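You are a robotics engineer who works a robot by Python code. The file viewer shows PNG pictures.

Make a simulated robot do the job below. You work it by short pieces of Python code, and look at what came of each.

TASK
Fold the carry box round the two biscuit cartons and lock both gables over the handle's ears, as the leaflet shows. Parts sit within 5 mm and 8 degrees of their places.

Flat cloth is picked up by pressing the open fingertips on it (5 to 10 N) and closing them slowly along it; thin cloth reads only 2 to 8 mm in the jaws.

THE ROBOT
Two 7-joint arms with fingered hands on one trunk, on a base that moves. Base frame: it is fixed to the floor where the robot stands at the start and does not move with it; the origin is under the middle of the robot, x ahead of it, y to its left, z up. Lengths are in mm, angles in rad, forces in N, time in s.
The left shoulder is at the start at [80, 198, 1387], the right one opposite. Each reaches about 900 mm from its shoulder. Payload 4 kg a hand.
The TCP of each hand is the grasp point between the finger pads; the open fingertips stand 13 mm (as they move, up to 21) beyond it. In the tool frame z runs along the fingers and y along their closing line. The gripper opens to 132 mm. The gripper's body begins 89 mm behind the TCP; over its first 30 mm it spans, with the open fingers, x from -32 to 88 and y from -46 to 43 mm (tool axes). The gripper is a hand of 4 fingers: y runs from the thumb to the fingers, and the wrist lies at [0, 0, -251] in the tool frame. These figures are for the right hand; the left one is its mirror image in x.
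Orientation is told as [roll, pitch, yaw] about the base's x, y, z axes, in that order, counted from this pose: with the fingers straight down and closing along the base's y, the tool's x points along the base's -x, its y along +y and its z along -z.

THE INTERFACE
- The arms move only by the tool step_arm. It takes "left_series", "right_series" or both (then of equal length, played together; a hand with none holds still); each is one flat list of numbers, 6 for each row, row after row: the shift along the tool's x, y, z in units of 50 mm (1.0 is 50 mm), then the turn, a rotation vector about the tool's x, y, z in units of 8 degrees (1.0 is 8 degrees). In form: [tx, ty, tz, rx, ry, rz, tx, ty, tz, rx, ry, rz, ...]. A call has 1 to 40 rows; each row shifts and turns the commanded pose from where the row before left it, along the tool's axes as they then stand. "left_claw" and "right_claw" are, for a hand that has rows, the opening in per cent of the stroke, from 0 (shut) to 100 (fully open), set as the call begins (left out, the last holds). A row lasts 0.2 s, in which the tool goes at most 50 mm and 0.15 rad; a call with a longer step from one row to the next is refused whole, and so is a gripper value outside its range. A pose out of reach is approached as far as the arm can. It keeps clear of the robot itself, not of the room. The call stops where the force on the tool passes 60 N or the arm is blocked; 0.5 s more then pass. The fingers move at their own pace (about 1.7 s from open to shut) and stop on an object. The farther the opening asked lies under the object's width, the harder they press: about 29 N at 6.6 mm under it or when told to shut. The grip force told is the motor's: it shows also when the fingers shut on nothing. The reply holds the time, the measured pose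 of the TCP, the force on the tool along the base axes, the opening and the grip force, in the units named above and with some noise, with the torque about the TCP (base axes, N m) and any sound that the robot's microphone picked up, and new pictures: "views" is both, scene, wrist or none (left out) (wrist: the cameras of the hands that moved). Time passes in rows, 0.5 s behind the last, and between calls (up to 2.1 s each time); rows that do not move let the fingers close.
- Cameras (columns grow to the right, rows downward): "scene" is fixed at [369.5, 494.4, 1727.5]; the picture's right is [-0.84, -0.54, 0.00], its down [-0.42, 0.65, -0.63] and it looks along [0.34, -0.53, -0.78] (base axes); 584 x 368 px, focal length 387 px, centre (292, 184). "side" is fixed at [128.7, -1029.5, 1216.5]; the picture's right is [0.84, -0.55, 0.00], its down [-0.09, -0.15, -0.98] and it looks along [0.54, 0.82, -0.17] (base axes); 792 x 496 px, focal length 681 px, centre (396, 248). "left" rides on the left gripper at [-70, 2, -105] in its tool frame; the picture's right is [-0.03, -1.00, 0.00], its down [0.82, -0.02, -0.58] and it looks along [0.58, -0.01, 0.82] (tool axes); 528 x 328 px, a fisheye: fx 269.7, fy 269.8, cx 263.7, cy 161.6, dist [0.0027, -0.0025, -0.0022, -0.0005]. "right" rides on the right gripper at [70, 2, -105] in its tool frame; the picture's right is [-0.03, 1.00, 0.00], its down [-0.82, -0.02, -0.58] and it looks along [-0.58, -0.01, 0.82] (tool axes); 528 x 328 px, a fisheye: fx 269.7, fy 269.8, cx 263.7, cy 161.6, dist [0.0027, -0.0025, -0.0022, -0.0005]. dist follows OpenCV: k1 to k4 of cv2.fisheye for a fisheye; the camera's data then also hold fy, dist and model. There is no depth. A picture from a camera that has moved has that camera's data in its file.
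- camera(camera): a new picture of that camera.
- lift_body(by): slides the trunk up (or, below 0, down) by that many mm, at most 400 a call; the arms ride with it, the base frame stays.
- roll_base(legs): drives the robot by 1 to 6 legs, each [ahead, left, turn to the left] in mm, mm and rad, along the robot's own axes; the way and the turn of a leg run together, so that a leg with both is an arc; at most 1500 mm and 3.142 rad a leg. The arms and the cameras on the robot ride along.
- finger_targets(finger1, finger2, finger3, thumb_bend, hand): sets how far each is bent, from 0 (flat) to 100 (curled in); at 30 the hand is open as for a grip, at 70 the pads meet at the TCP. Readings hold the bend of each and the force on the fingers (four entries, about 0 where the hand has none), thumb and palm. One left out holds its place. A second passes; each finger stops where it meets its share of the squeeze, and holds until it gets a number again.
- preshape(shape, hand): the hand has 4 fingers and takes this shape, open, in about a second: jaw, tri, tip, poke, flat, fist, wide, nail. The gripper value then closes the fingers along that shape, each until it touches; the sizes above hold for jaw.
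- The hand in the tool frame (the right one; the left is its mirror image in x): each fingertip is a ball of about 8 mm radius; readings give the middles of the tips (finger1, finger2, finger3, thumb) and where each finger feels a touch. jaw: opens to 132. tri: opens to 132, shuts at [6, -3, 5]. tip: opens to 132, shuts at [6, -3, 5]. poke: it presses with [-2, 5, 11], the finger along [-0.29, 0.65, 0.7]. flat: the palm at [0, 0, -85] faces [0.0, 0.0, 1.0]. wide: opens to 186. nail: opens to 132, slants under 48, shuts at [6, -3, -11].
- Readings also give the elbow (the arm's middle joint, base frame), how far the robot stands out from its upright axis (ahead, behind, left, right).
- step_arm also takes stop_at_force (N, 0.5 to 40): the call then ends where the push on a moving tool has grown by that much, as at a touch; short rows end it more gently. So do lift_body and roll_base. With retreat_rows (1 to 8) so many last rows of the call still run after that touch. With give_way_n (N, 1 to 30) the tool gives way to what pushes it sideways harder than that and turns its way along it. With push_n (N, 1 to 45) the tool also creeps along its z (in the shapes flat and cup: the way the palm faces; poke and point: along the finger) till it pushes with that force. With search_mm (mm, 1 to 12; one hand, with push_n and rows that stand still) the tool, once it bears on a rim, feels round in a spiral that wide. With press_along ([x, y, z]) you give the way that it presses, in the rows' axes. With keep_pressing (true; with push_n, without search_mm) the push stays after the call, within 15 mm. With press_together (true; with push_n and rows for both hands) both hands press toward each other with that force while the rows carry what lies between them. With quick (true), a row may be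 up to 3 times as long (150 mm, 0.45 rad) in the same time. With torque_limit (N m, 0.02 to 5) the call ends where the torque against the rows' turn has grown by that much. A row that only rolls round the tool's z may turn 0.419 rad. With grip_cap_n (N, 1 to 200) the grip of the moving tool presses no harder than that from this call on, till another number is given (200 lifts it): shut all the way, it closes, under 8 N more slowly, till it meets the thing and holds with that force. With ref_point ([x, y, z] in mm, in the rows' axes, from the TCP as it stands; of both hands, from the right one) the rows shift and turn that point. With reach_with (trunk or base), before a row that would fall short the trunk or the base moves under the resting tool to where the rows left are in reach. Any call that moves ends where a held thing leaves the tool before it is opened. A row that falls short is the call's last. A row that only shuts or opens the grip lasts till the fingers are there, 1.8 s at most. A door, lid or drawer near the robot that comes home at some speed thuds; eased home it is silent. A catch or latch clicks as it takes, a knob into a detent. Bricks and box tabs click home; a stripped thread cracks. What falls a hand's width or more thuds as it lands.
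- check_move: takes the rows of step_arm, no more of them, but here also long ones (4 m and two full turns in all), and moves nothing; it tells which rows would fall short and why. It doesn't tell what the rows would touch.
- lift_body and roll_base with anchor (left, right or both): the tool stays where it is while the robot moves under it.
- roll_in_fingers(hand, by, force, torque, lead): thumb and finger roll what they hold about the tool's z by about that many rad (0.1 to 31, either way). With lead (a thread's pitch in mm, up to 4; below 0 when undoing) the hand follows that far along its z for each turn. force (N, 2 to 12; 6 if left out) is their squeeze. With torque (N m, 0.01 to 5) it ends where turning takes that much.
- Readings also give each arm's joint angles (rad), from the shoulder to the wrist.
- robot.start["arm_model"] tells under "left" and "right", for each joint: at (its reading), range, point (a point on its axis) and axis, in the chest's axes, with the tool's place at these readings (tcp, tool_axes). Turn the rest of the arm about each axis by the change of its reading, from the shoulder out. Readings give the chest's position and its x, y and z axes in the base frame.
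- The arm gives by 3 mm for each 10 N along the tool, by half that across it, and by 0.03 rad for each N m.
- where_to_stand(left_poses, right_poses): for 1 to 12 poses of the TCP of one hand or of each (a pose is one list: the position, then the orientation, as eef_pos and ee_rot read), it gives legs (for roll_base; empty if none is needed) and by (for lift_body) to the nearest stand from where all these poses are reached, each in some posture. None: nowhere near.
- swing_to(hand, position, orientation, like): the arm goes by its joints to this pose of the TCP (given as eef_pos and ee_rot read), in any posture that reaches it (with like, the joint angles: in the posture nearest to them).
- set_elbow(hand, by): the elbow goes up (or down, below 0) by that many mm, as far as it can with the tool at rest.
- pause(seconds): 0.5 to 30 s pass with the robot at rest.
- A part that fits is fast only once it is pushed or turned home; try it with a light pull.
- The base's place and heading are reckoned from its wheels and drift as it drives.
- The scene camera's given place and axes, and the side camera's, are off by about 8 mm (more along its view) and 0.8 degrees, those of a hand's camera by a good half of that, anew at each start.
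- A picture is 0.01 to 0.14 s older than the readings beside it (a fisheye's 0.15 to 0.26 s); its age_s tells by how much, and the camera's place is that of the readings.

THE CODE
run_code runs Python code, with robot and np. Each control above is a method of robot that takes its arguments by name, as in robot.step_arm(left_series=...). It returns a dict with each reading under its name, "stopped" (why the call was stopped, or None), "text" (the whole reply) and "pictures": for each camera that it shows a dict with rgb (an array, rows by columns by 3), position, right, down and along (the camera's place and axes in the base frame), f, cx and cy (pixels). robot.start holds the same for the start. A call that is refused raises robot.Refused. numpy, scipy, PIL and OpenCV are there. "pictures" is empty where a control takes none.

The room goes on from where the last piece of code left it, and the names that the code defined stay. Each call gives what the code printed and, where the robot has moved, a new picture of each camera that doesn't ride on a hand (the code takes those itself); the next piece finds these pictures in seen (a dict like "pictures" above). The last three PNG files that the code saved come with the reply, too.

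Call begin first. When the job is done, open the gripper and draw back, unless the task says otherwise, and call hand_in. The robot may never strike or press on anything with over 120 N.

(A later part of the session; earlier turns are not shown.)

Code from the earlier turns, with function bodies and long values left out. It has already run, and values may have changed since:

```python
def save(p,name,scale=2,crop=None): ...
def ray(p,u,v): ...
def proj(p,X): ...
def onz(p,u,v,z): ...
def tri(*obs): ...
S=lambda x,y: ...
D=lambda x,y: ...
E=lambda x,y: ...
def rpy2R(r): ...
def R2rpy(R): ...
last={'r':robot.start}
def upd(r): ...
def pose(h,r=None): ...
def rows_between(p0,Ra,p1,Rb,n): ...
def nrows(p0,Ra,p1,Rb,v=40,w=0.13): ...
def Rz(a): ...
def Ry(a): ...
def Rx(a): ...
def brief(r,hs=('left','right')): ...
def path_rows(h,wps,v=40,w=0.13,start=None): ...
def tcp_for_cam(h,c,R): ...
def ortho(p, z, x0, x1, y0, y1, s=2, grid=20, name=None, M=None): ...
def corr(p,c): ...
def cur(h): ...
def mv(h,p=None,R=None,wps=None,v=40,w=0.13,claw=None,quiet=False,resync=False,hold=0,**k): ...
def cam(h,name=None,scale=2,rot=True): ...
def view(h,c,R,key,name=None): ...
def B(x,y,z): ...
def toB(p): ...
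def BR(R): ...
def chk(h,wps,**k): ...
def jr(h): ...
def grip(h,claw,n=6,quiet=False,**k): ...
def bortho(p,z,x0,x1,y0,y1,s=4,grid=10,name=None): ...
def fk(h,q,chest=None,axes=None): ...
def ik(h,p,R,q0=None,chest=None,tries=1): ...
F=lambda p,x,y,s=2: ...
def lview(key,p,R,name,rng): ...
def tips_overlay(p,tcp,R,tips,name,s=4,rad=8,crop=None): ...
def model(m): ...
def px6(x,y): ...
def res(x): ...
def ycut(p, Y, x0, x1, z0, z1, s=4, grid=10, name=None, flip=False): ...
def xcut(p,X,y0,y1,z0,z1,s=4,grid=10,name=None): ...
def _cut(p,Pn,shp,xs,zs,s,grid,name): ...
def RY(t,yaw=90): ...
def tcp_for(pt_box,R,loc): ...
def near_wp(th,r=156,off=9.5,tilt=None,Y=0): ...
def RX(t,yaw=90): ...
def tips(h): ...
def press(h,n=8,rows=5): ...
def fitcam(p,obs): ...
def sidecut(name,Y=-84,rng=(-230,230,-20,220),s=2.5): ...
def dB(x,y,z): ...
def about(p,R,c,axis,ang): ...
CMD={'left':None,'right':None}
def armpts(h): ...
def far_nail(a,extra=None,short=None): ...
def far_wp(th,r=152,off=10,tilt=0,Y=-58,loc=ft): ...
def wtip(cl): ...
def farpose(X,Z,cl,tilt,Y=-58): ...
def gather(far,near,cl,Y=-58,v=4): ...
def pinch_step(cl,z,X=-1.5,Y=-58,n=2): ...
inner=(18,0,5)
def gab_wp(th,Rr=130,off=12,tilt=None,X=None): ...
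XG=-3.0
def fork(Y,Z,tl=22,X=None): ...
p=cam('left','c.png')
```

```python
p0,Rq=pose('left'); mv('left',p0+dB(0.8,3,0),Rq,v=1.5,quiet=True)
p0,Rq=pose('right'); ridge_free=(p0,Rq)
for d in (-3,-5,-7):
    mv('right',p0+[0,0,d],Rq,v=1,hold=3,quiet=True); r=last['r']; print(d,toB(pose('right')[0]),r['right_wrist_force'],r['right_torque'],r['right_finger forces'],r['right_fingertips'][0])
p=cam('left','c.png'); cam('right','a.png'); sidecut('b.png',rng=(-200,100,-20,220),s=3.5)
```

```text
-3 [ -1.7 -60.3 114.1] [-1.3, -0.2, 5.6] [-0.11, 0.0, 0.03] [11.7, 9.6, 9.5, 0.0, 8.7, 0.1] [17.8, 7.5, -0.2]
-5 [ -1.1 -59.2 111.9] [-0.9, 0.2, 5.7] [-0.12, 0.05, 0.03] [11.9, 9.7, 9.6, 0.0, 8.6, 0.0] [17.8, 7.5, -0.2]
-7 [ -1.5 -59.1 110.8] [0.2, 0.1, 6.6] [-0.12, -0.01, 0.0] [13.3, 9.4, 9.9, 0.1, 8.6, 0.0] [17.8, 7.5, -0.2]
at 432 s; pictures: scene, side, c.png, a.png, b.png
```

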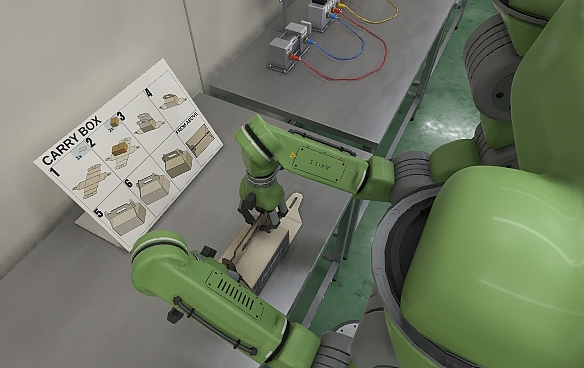

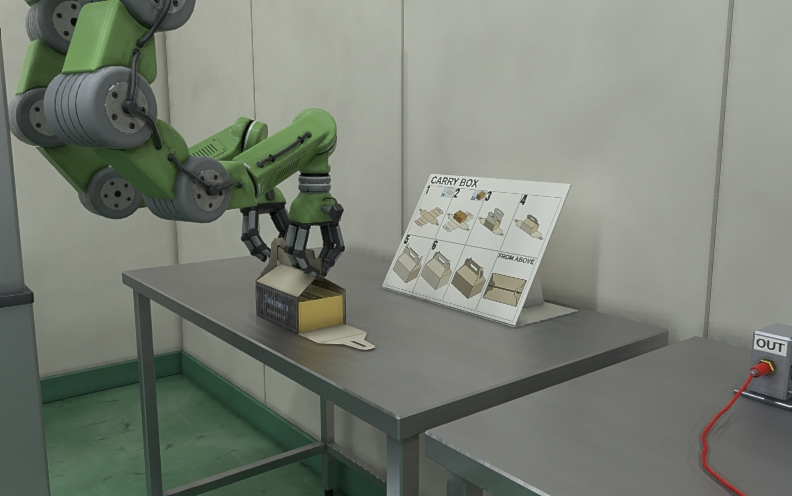

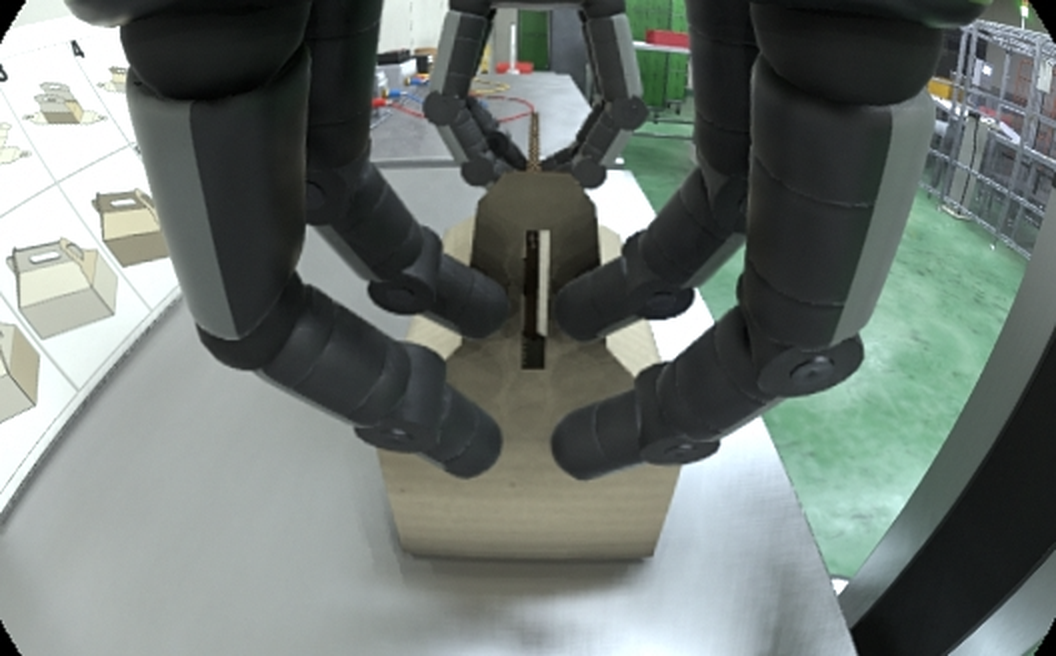

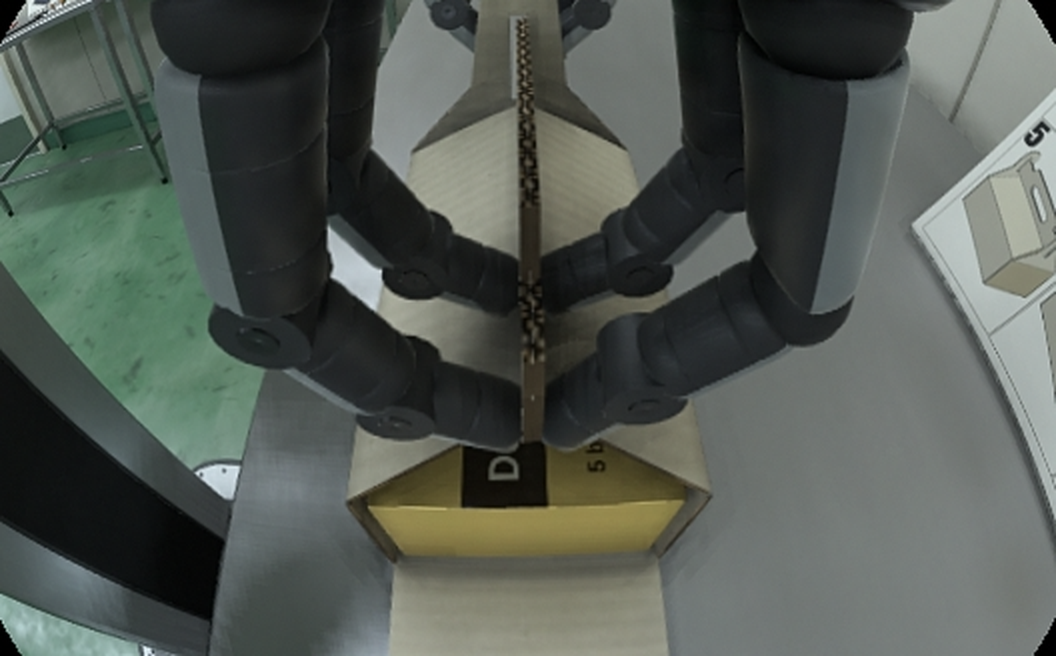

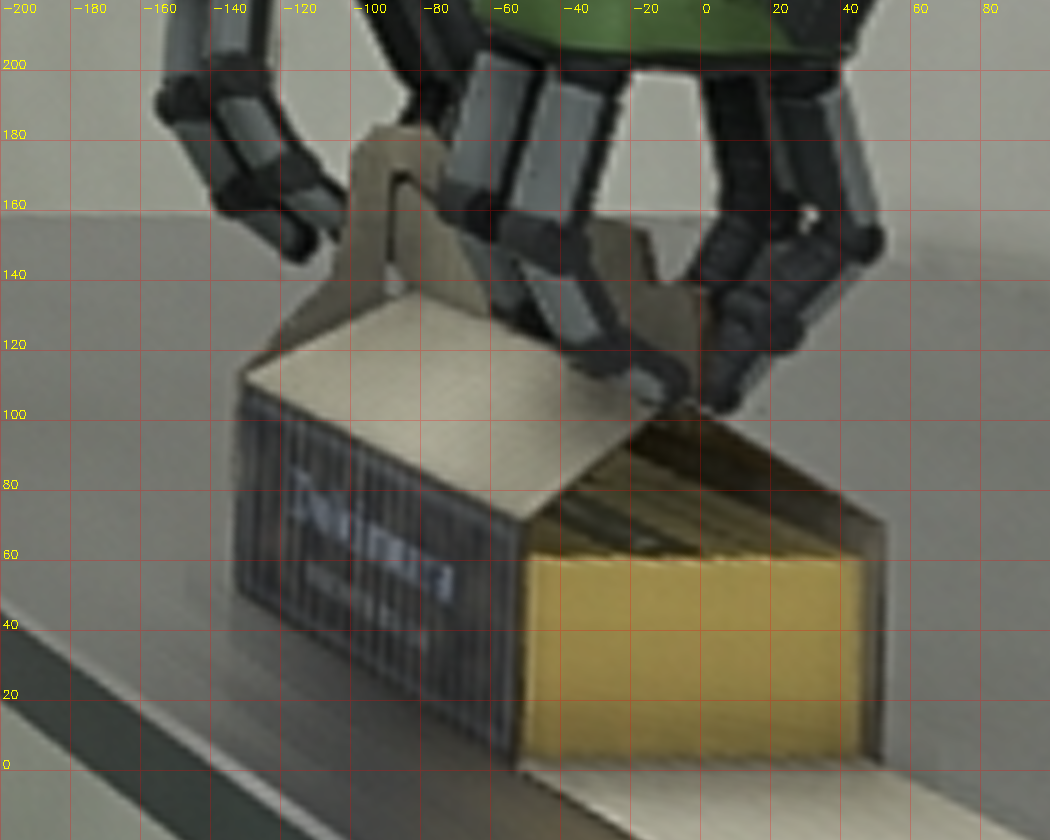

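```python
p0,Rq=cur('right'); mv('right',p0+dB(-0.8,0,0),Rq,v=1,quiet=True)
CMD['left']=None
mv('left',wps=[fork(81,123)],v=1.5,hold=1,stop_at_force=5); tips('left')
brief(last['r'],('right',))
p=cam('left','c.png'); cam('right','a.png'); sidecut('b.png',rng=(-200,100,-20,220),s=3.5)
```

```text
t=435.2 stopped=None
 left: p=[685.2, 257.2, 970.3] rot=[-0.003, 0.387, 1.63] F=[-0.9, 1.4, 0.0] w=11.1 g=0.1 ff=[0.0, 0.1, 0.7, 0.1, 0.1, 0.0]
  left joints allow a turn about the tool's z of: [2.269, -4.014] | left_touch: [-, -, [23.0, -12.5, 14.5], -] | right_touch: [[16.1, 3.0, 4.3], [-18.6, 1.3, 0.3], [-18.3, -2.0, 1.1], [18.5, -1.9, 1.1]]
  tips [[-14.0, 116.3, 108.5], [-14.4, 81.0, 122.7], [11.2, 82.0, 121.9], [10.9, 115.4, 109.8]]
t=435.2 stopped=None
 right: p=[694.3, 98.0, 959.5] rot=[-0.005, -0.048, 1.633] F=[-0.1, -0.1, 5.6] w=17.2 g=20.3 ff=[13.5, 9.8, 10.3, 0.0, 8.8, 0.0]
  left joints allow a turn about the tool's z of: [2.269, -4.014] | left_touch: [-, -, [23.0, -12.5, 14.5], -] | right_touch: [[16.1, 3.0, 4.3], [-18.6, 1.3, 0.3], [-18.3, -2.0, 1.1], [18.5, -1.9, 1.1]]
at 435 s; pictures: scene, side, c.png, a.png, b.png
```

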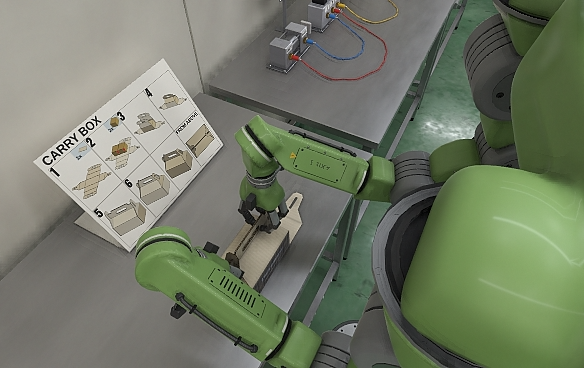

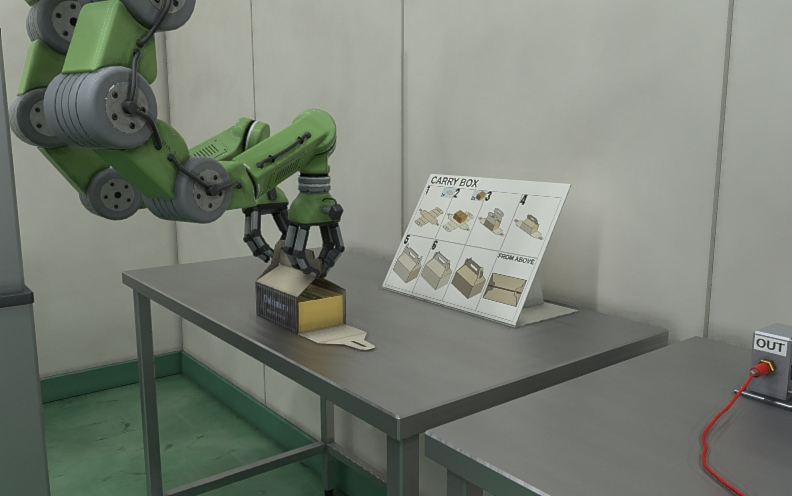

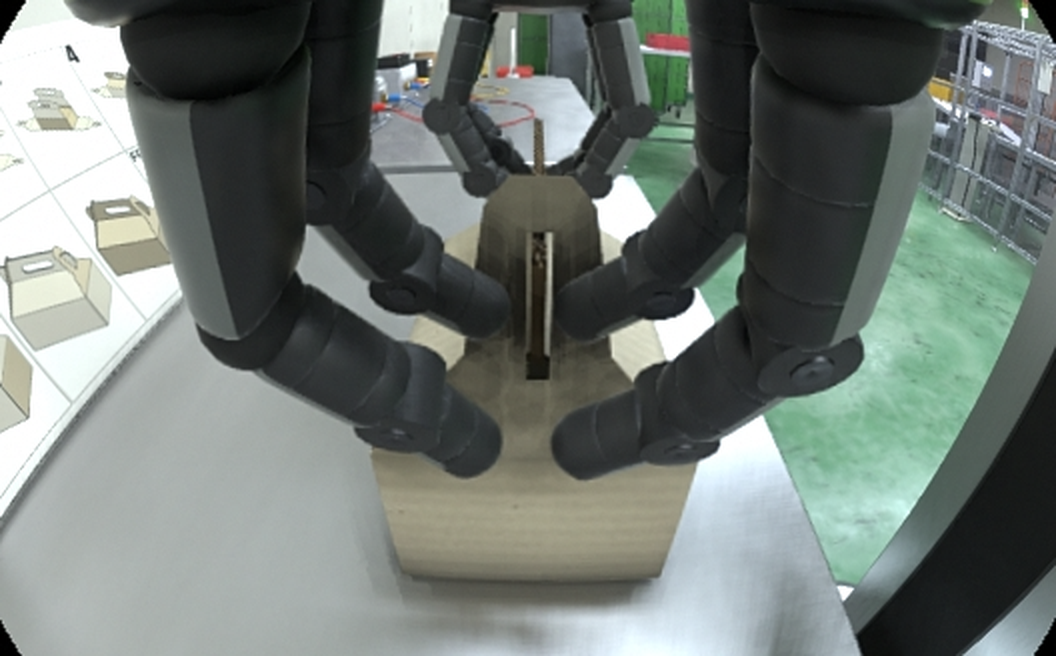

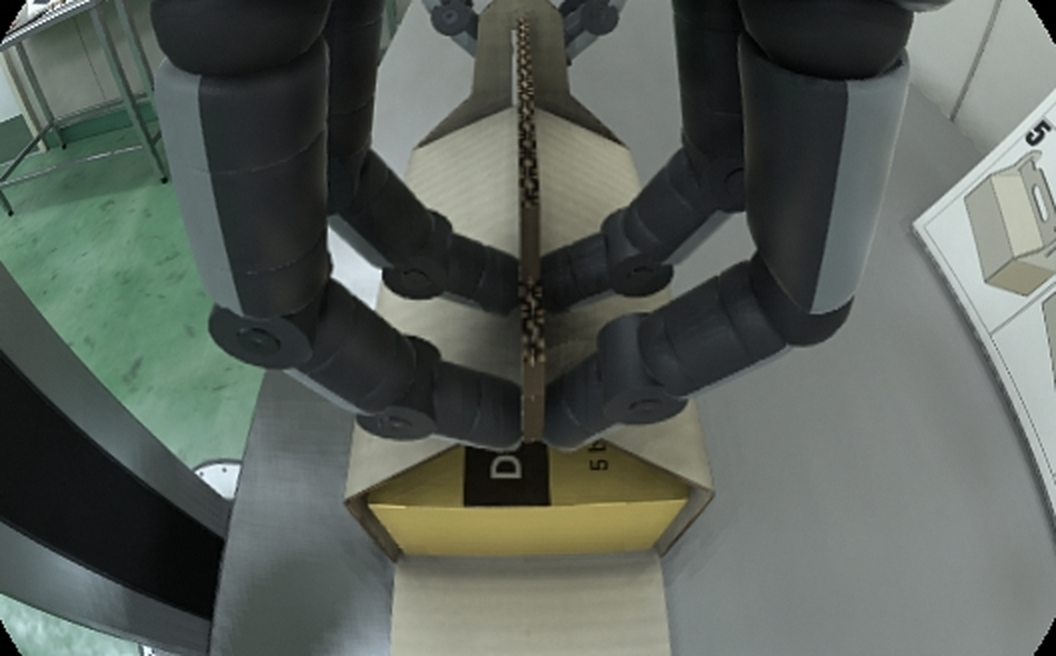

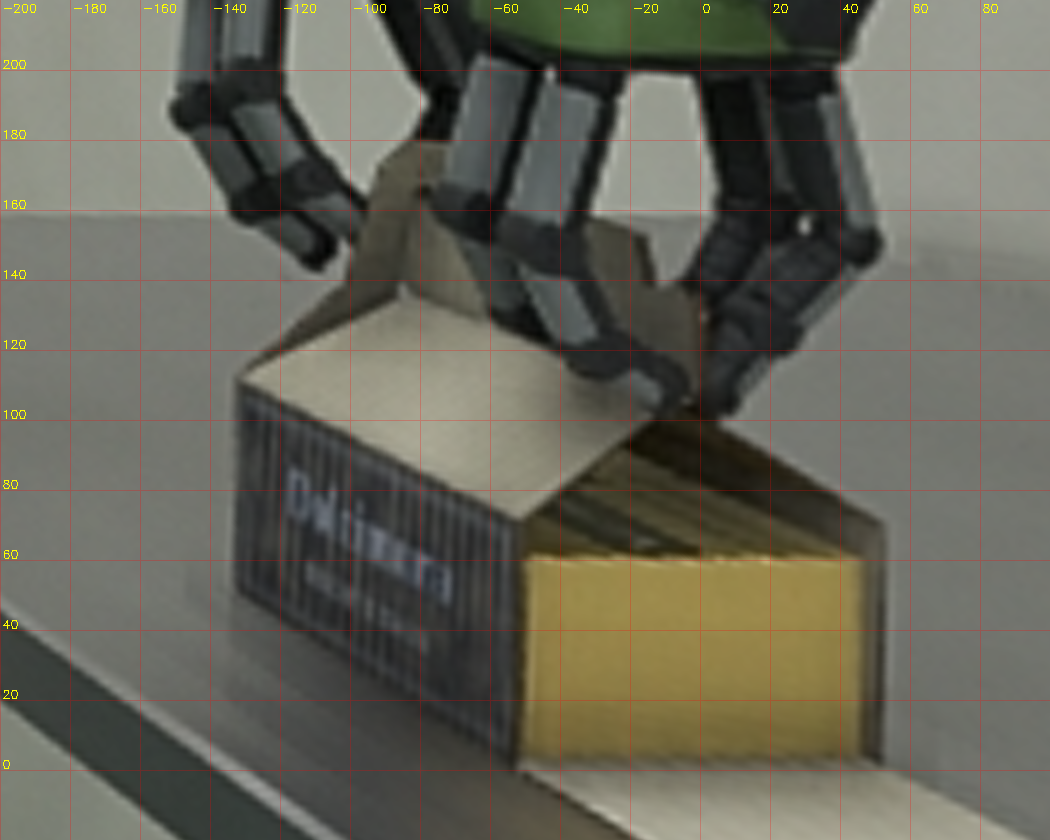

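```python
print(CMD)
print(ridge_free)
p=cam('side','a.png'); p=cam('left','b.png'); p=cam('right','c.png')
```

```text
{'left': (array([683.6, 256.3, 970.9]), array([[ 0.1, -1. ,  0. ],
       [-0.9, -0.1, -0.4],
       [ 0.4, -0. , -0.9]])), 'right': (array([694. ,  98.1, 956.6]), array([[ 0.1, -1. , -0. ],
       [-1. , -0.1,  0.1],
       [-0.1, -0. , -1. ]]))}
(array([694.8,  98.1, 963.6]), array([[ 0.1, -1. , -0. ],
       [-1. , -0.1,  0.1],
       [-0.1, -0. , -1. ]]))
at 435 s; pictures: a.png, b.png, c.png
```

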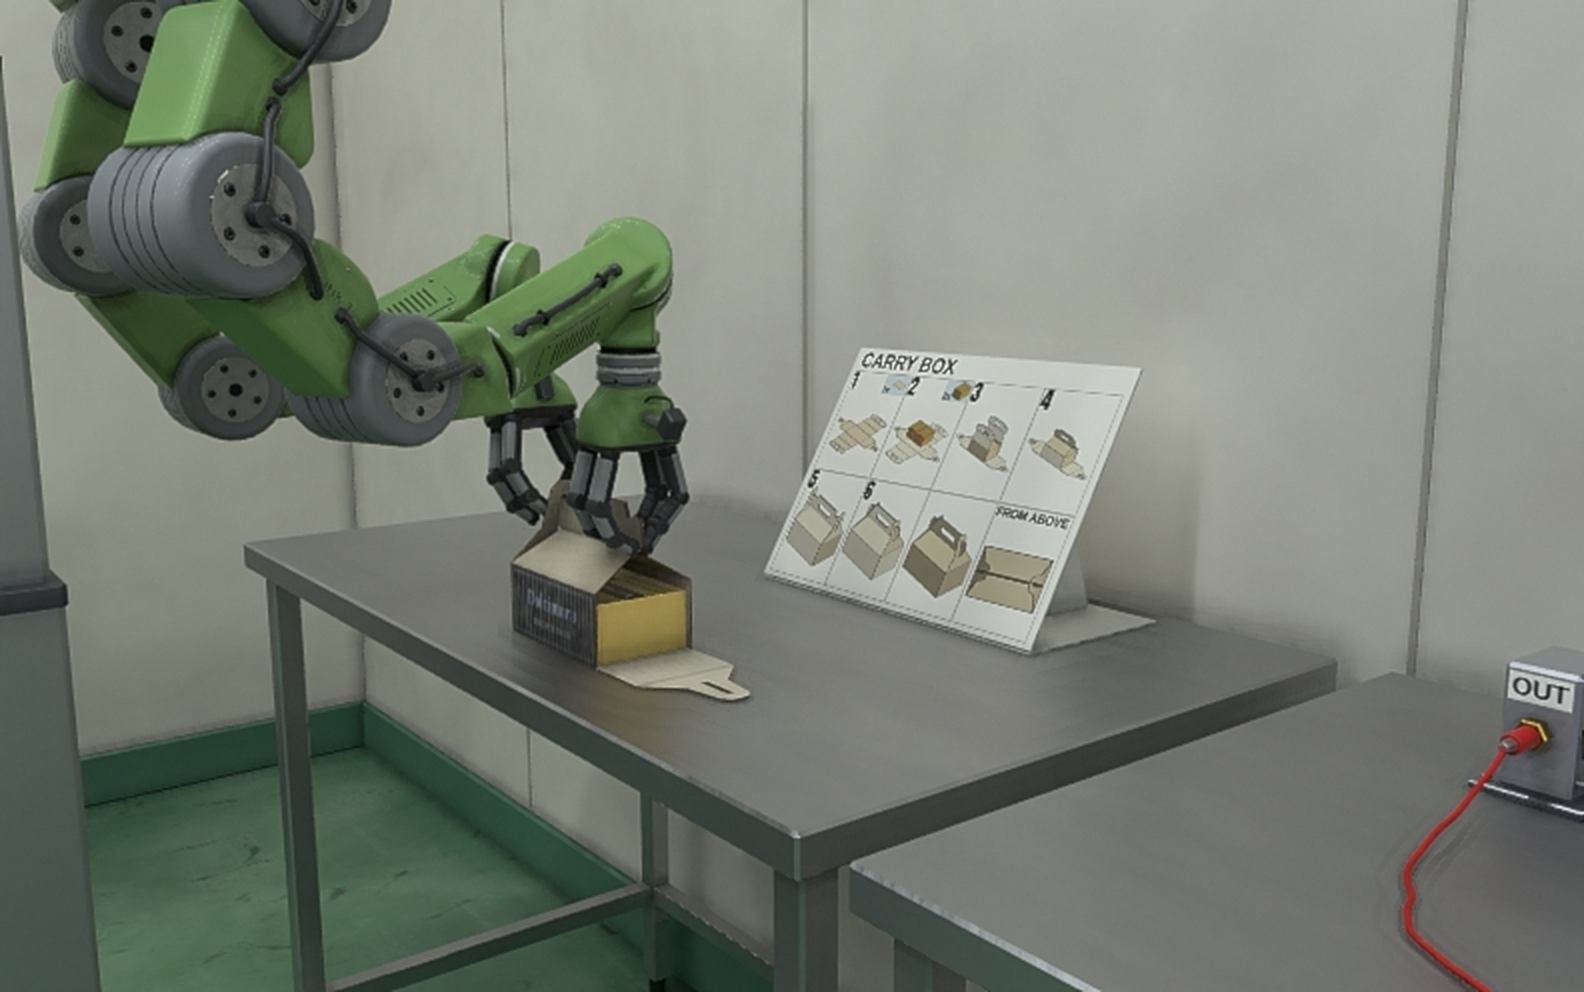

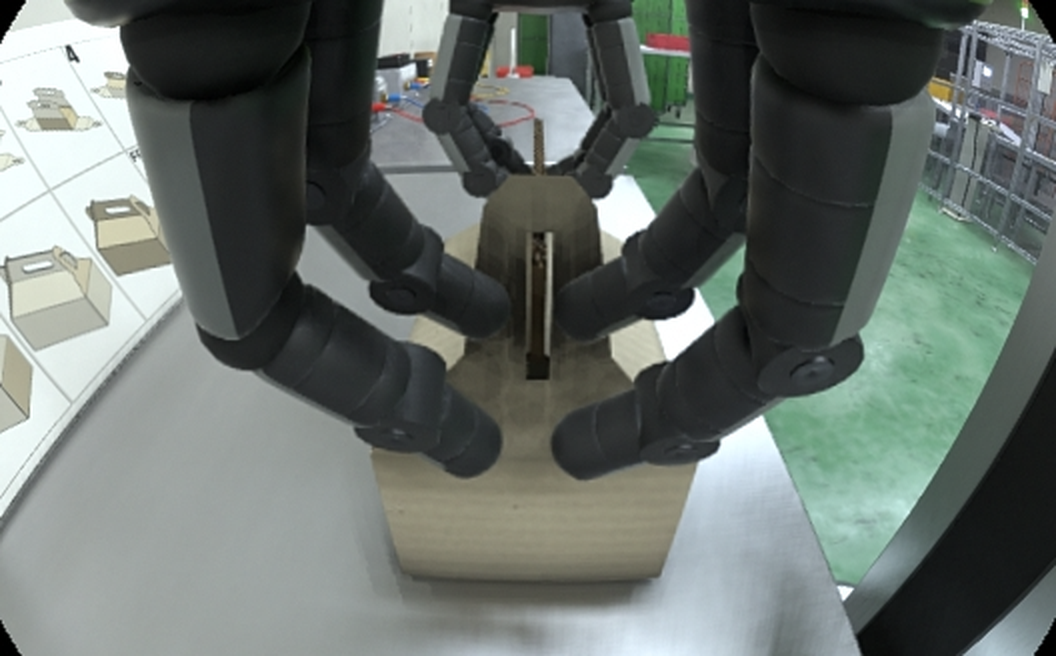

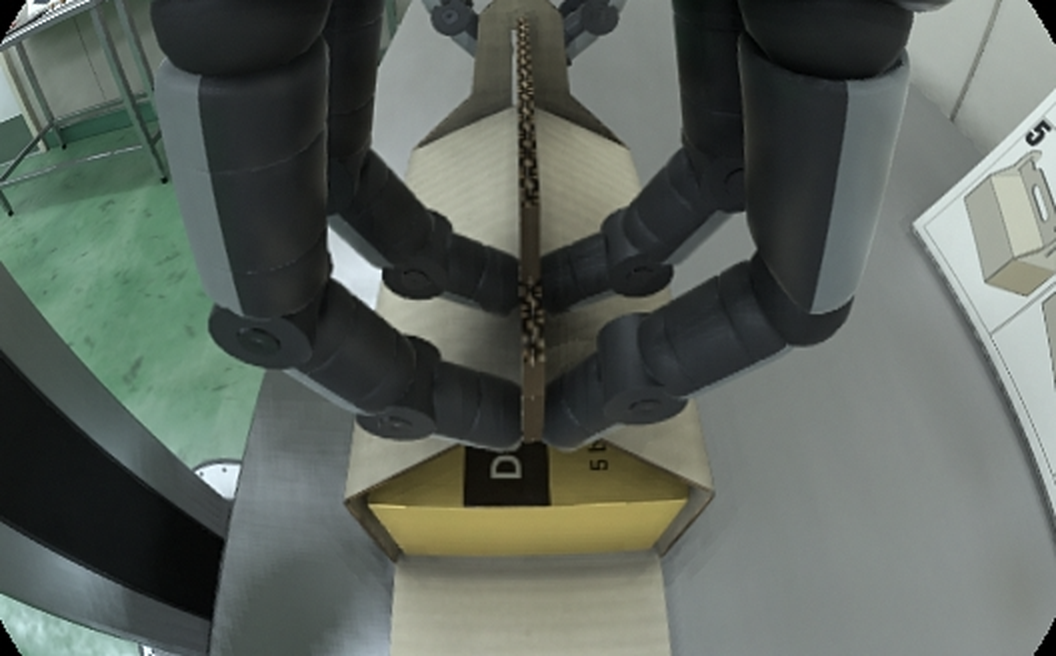

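```python
XG=-3.6
r=mv('left',*fork(77,123),v=1.2,stop_at_force=5,hold=3); tips('left'); brief(r,('right',))
p=cam('left','b.png'); p=cam('right','c.png')
```

```text
t=437.1 stopped=None
 left: p=[684.2, 254.0, 970.9] rot=[-0.003, 0.387, 1.63] F=[-1.0, 2.1, 0.1] w=10.3 g=0.0 ff=[0.1, 0.0, 2.7, 0.1, 0.0, 0.0]
  left joints allow a turn about the tool's z of: [2.269, -4.014] | heard: click, click, click | left_touch: [-, -, [23.1, -11.5, 15.0], -] | right_touch: [[15.9, 3.0, 4.0], [-18.3, 2.7, 0.0], [-17.6, -1.7, 0.9], [18.6, -2.2, 1.5]]
  tips [[-15.2, 113.1, 109.1], [-15.6, 77.9, 123.3], [10.0, 78.8, 122.5], [9.7, 112.2, 110.4]]
t=437.1 stopped=None
 right: p=[694.3, 98.0, 959.5] rot=[-0.005, -0.048, 1.633] F=[0.3, -0.3, 6.3] w=17.2 g=19.9 ff=[14.4, 9.9, 10.1, 0.0, 8.6, 0.0]
  left joints allow a turn about the tool's z of: [2.269, -4.014] | heard: click, click, click | left_touch: [-, -, [23.1, -11.5, 15.0], -] | right_touch: [[15.9, 3.0, 4.0], [-18.3, 2.7, 0.0], [-17.6, -1.7, 0.9], [18.6, -2.2, 1.5]]
at 437 s; pictures: scene, side, b.png, c.png
```

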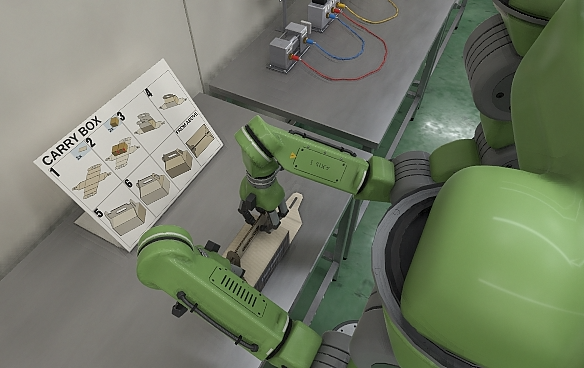

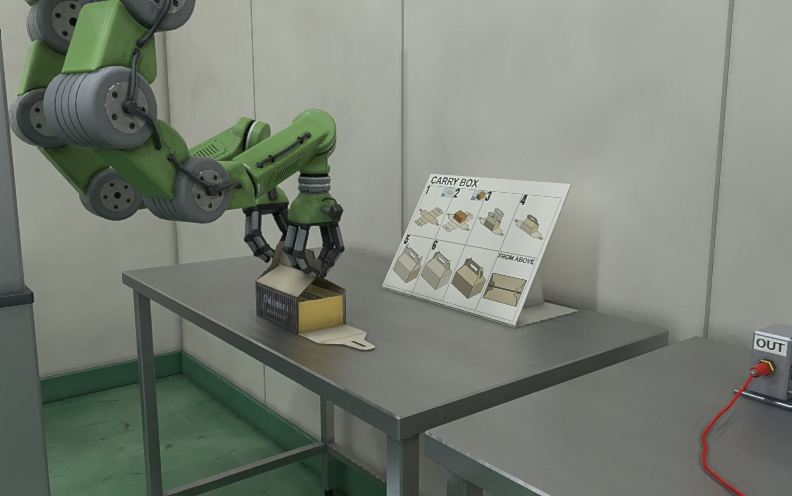

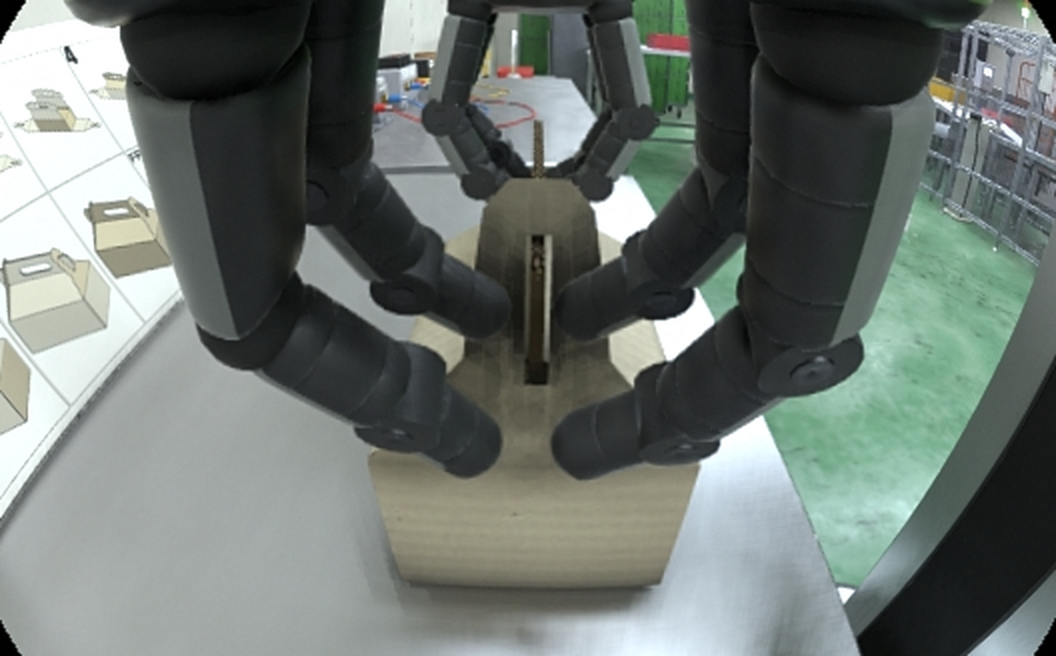

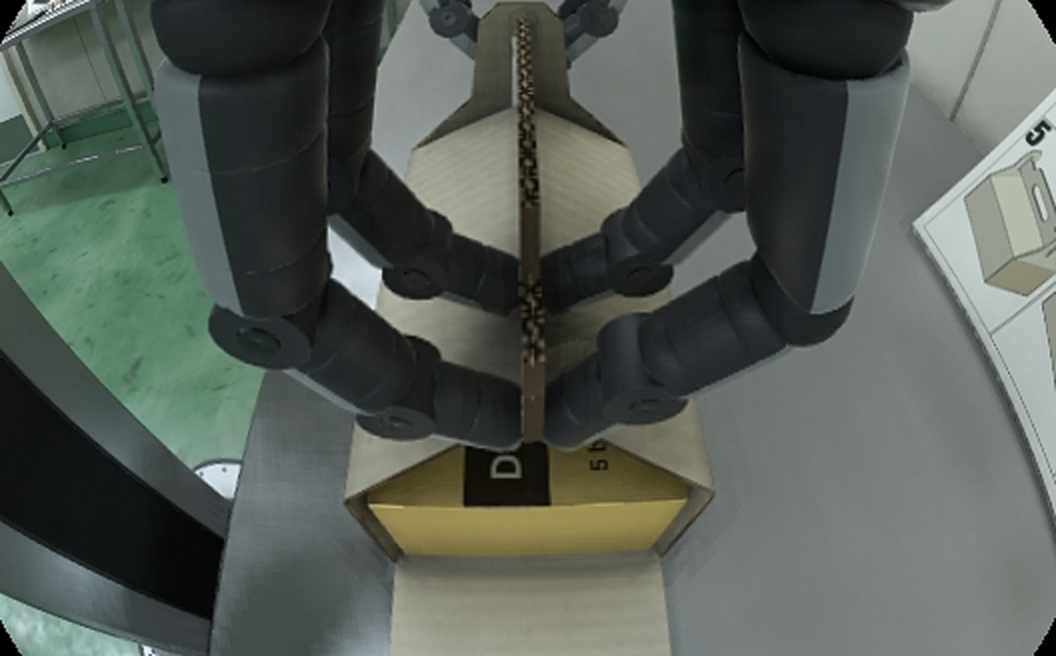

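```python
r=mv('left',*fork(74,123),v=1.0,stop_at_force=3.5,hold=3); tips('left'); brief(r,('right',))
p=cam('left','b.png'); p=cam('right','c.png'); sidecut('a.png',Y=0,rng=(-130,130,-20,200),s=4)
```

```text
t=438.8 stopped=None
 left: p=[686.0, 251.5, 970.4] rot=[-0.003, 0.385, 1.63] F=[-0.1, 5.0, 0.4] w=11.0 g=0.1 ff=[0.0, 2.5, 1.8, 0.0, 0.0, 0.0]
  left joints allow a turn about the tool's z of: [2.269, -4.014] | left_touch: [-, [23.2, 11.7, 14.1], [22.7, -10.9, 14.3], -] | right_touch: [[15.7, 3.0, 3.2], [-17.8, 2.4, 0.3], [-17.4, -1.9, 1.3], [19.2, -1.9, 1.4]]
  tips [[-13.5, 110.6, 108.6], [-14.0, 75.3, 122.8], [11.6, 76.2, 121.9], [11.4, 109.7, 109.9]]
t=438.8 stopped=None
 right: p=[694.4, 97.8, 959.5] rot=[-0.005, -0.047, 1.633] F=[1.1, -2.5, 6.2] w=17.5 g=20.1 ff=[14.4, 9.6, 10.5, 0.1, 9.3, 0.1]
  left joints allow a turn about the tool's z of: [2.269, -4.014] | left_touch: [-, [23.2, 11.7, 14.1], [22.7, -10.9, 14.3], -] | right_touch: [[15.7, 3.0, 3.2], [-17.8, 2.4, 0.3], [-17.4, -1.9, 1.3], [19.2, -1.9, 1.4]]
at 439 s; pictures: scene, side, b.png, c.png, a.png
```

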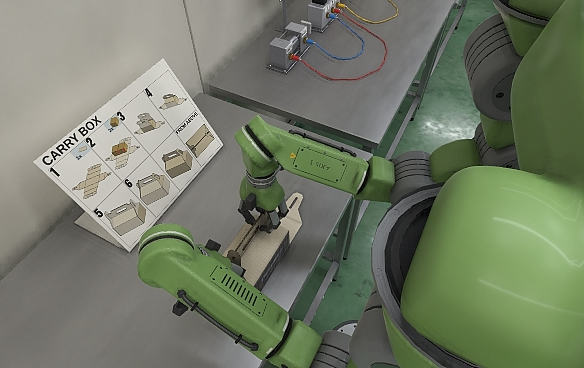

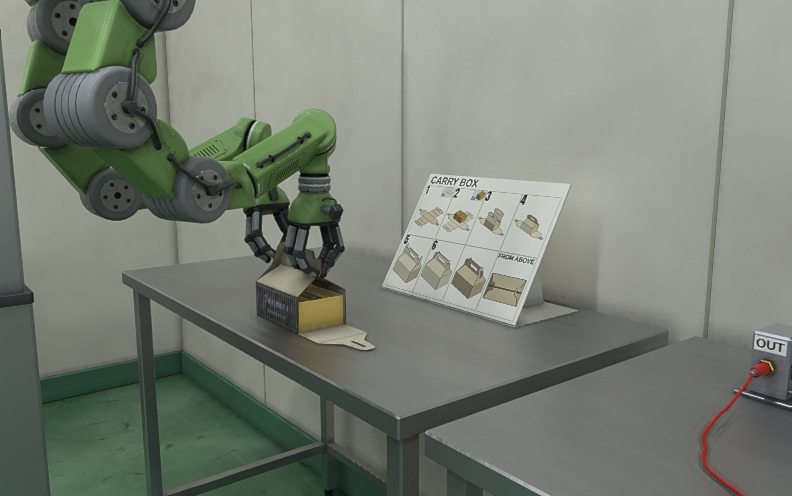

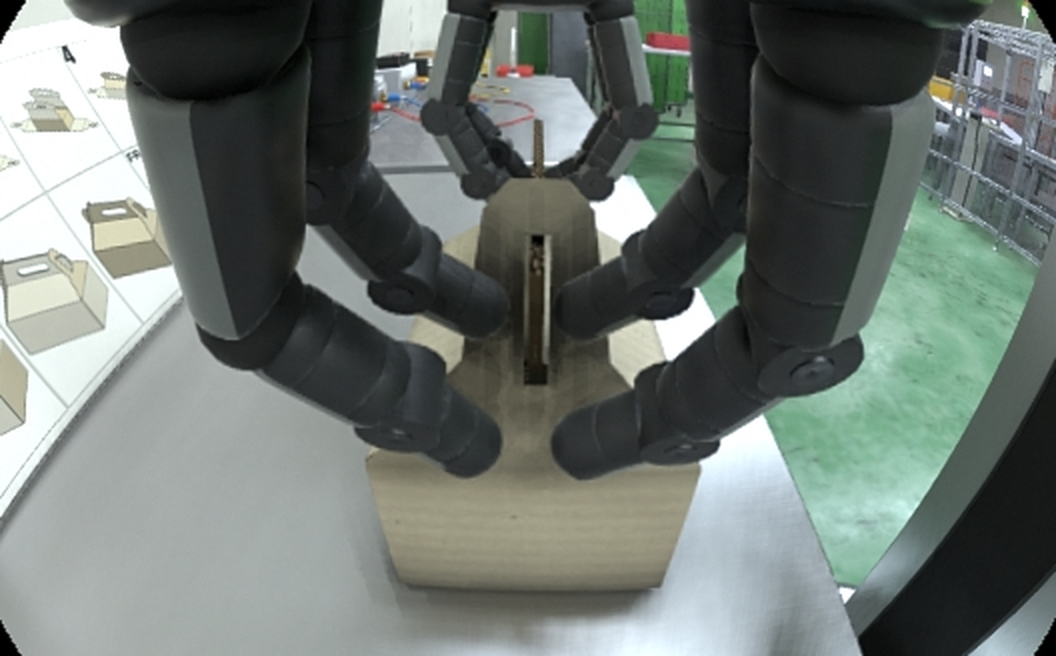

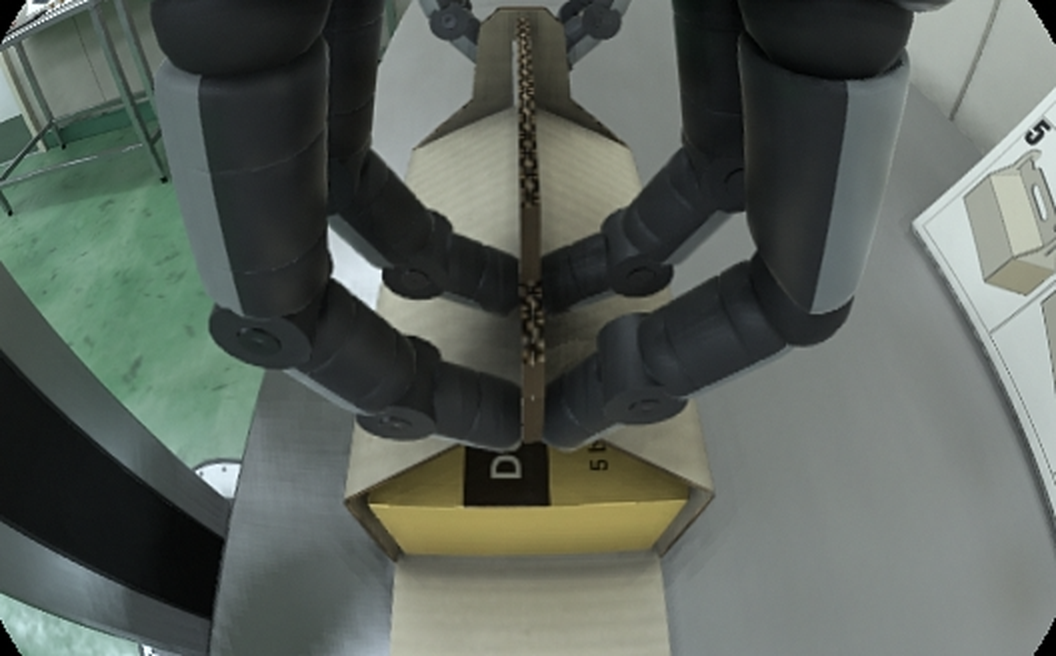

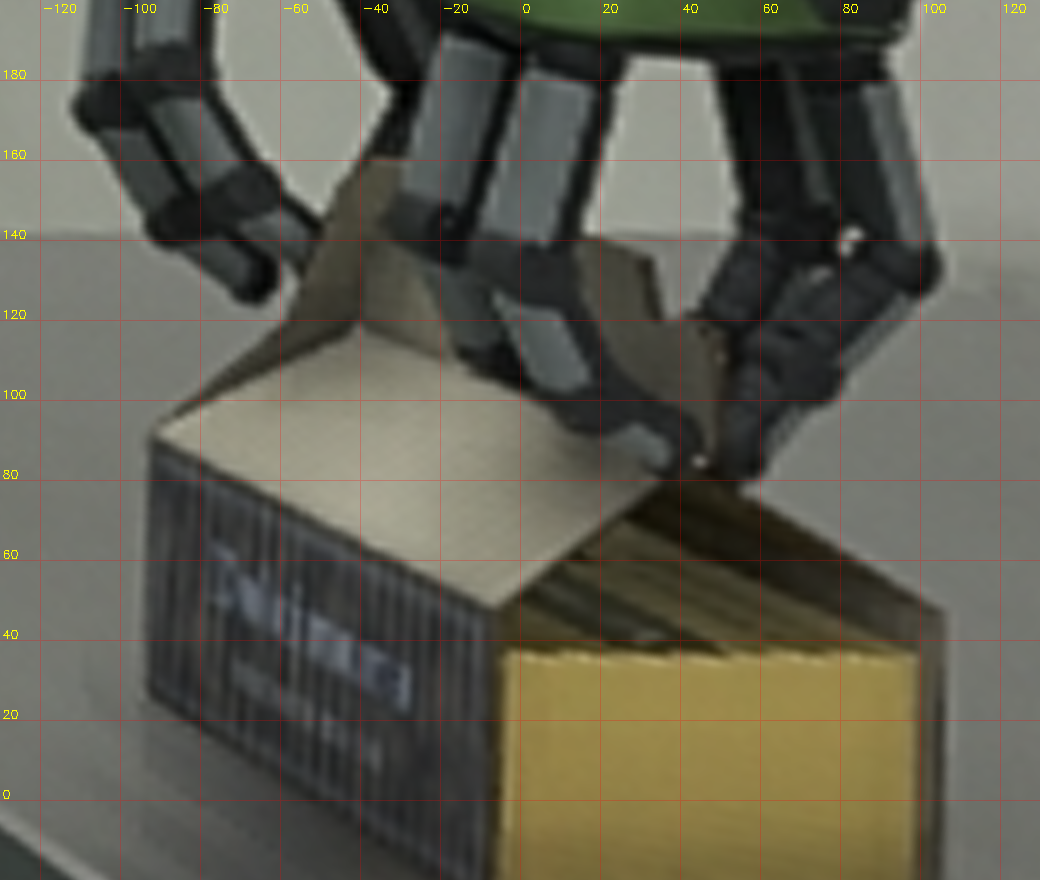

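```python
r=mv('left',*fork(76,123),v=1.0,hold=1)
r=mv('right',ridge_free[0]+np.array([0,0,-2.]),ridge_free[1],v=1.5,hold=3)
brief(r,('left',))
r=mv('left',*fork(86,123),v=2,hold=3); tips('left'); brief(r,('right',))
p=cam('left','b.png'); p=cam('right','c.png')
```

```text
t=439.9 stopped=None
 left: p=[685.5, 251.7, 970.8] rot=[-0.002, 0.389, 1.632] F=[-0.1, 2.3, 1.5] w=10.6 g=0.0 ff=[0.0, 0.0, 1.9, 0.0, 0.0, 0.0]
  left joints allow a turn about the tool's z of: [2.269, -4.014] | left_touch: [-, -, [22.9, -12.7, 15.1], -] | right_touch: [[15.6, 2.7, 4.7], [-18.7, 1.1, 0.2], [-18.0, -1.5, 1.2], [18.1, -1.5, 1.5]]
t=441.6 stopped=None
 right: p=[694.8, 98.3, 962.0] rot=[-0.002, -0.048, 1.633] F=[0.5, -1.0, -2.5] w=17.3 g=20.2 ff=[9.1, 9.2, 9.2, 0.0, 7.2, 0.0]
  right joints allow a turn about the tool's z of: [3.84, -2.618] | left_touch: [-, -, [23.5, -12.6, 13.4], -] | right_touch: [[16.6, 3.4, 3.6], [-17.9, 1.9, 0.1], [-17.8, -1.7, 0.3], [18.6, -1.9, 0.2]]
t=441.6 stopped=None
 left: p=[685.8, 251.6, 970.5] rot=[-0.001, 0.389, 1.633] F=[0.0, 1.7, 1.4] w=10.6 g=0.0 ff=[0.0, 0.1, 1.3, 0.0, 0.1, 0.0]
  right joints allow a turn about the tool's z of: [3.84, -2.618] | left_touch: [-, -, [23.5, -12.6, 13.4], -] | right_touch: [[16.6, 3.4, 3.6], [-17.9, 1.9, 0.1], [-17.8, -1.7, 0.3], [18.6, -1.9, 0.2]]
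t=443.5 stopped=None
 left: p=[683.7, 261.5, 971.1] rot=[-0.001, 0.389, 1.633] F=[-0.3, -0.3, -0.1] w=10.5 g=0.2 ff=[0.0, 0.1, 0.0, 0.0, 0.0, 0.0]
  left joints allow a turn about the tool's z of: [2.269, -4.014] | right_touch: [[17.8, 3.2, 2.0], [-17.5, 1.4, 0.0], [-17.7, -2.4, 1.7], [18.3, -3.1, 0.7]]
  tips [[-15.3, 120.6, 109.3], [-15.6, 85.4, 123.6], [10.3, 85.2, 122.7], [9.6, 119.8, 110.5]]
t=443.5 stopped=None
 right: p=[694.8, 98.7, 962.1] rot=[-0.002, -0.052, 1.634] F=[0.4, 0.5, -2.7] w=17.3 g=19.8 ff=[8.5, 9.1, 9.1, 0.0, 7.4, 0.0]
  left joints allow a turn about the tool's z of: [2.269, -4.014] | right_touch: [[17.8, 3.2, 2.0], [-17.5, 1.4, 0.0], [-17.7, -2.4, 1.7], [18.3, -3.1, 0.7]]
at 444 s; pictures: scene, side, b.png, c.png
```

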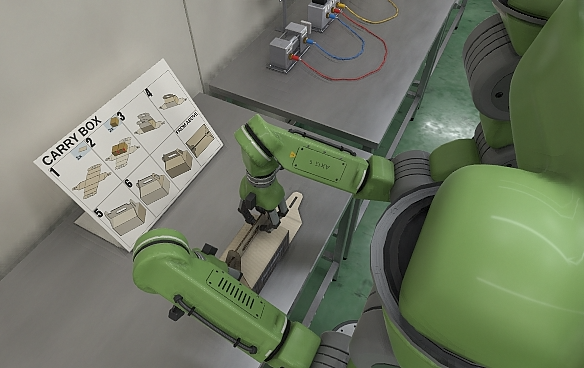

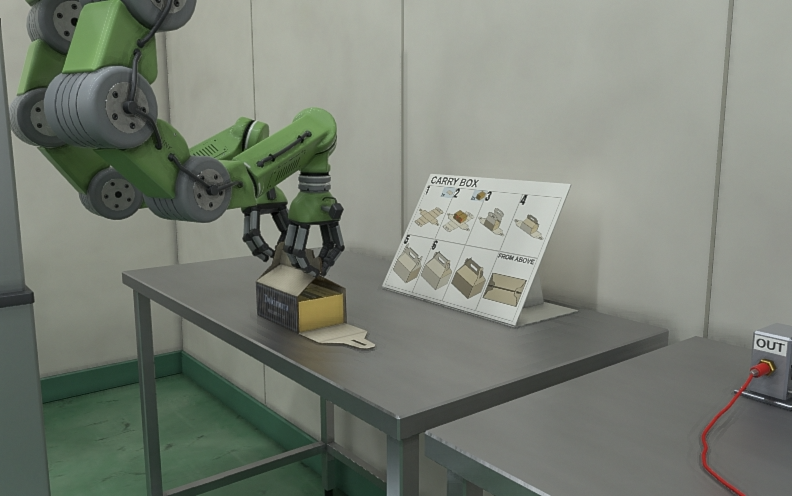

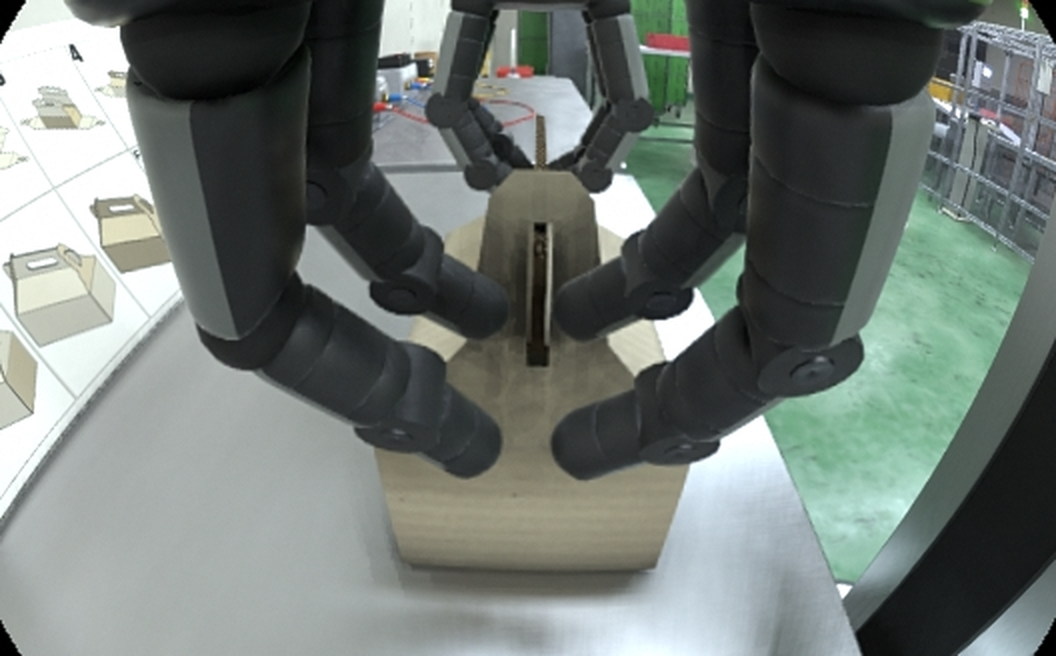

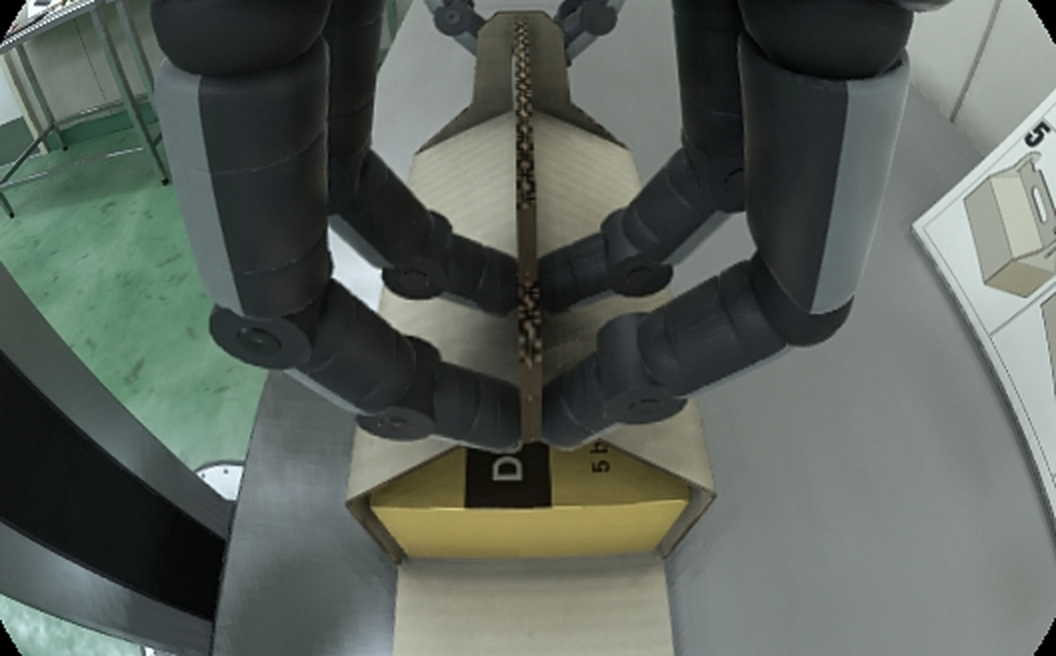

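```python
r=mv('right',ridge_free[0]+np.array([0,0,-3.3]),ridge_free[1],v=1.5,hold=3)
r=mv('left',*fork(120,130),v=8,hold=0)
r=mv('left',*fork(135,150),v=12,claw=70,hold=5); tips('left'); brief(r,('right',))
p=cam('left','b.png'); pl=p; p=cam('side'); xcut(p,-1.5,-130,130,-20,200,4,20,'a.png'); p=cam('scene'); xcut(p,-1.5,-130,130,-20,200,4,20,'c.png')
```

```text
t=444.4 stopped=None
 right: p=[695.5, 96.2, 961.1] rot=[-0.002, -0.052, 1.634] F=[0.3, 0.0, -1.5] w=17.3 g=19.8 ff=[8.5, 9.2, 9.4, 0.0, 7.3, 0.1]
  right joints allow a turn about the tool's z of: [3.84, -2.618] | right_touch: [[17.6, 2.7, 2.6], [-18.4, 2.1, -0.1], [-17.8, -2.5, 1.1], [17.8, -1.9, 1.0]]
t=445.9 stopped=None
 left: p=[682.7, 294.9, 976.3] rot=[-0.002, 0.391, 1.632] F=[0.7, 0.6, -0.1] w=10.5 g=0.0 ff=[0.0, 0.1, 0.1, 0.1, 0.0, 0.0]
  left joints allow a turn about the tool's z of: [2.094, -4.189] | right_touch: [[17.3, 3.5, 2.8], [-18.3, 1.4, 0.1], [-17.6, -2.6, 0.5], [17.9, -2.3, 1.7]]
t=447.6 stopped=None
 left: p=[680.4, 309.9, 997.1] rot=[0.0, 0.387, 1.633] F=[-0.1, -0.2, 0.2] w=90.0 g=0.1 ff=[0.0, 0.1, 0.0, 0.0, 0.0, 0.1]
  left joints allow a turn about the tool's z of: [1.92, -4.189] | right_touch: [[16.7, 3.6, 2.4], [-17.7, 1.9, -0.1], [-18.3, -2.4, 1.2], [17.5, -2.1, 2.1]]
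  tips [[-57.0, 167.8, 135.7], [-57.2, 134.7, 149.5], [51.9, 135.9, 149.1], [51.9, 168.1, 135.8]]
t=447.6 stopped=None
 right: p=[695.3, 96.2, 960.8] rot=[-0.002, -0.052, 1.634] F=[0.0, 0.1, -1.5] w=17.3 g=20.2 ff=[8.4, 9.2, 9.4, 0.0, 7.6, 0.0]
  left joints allow a turn about the tool's z of: [1.92, -4.189] | right_touch: [[16.7, 3.6, 2.4], [-17.7, 1.9, -0.1], [-18.3, -2.4, 1.2], [17.5, -2.1, 2.1]]
at 448 s; pictures: scene, side, b.png, a.png, c.png
```

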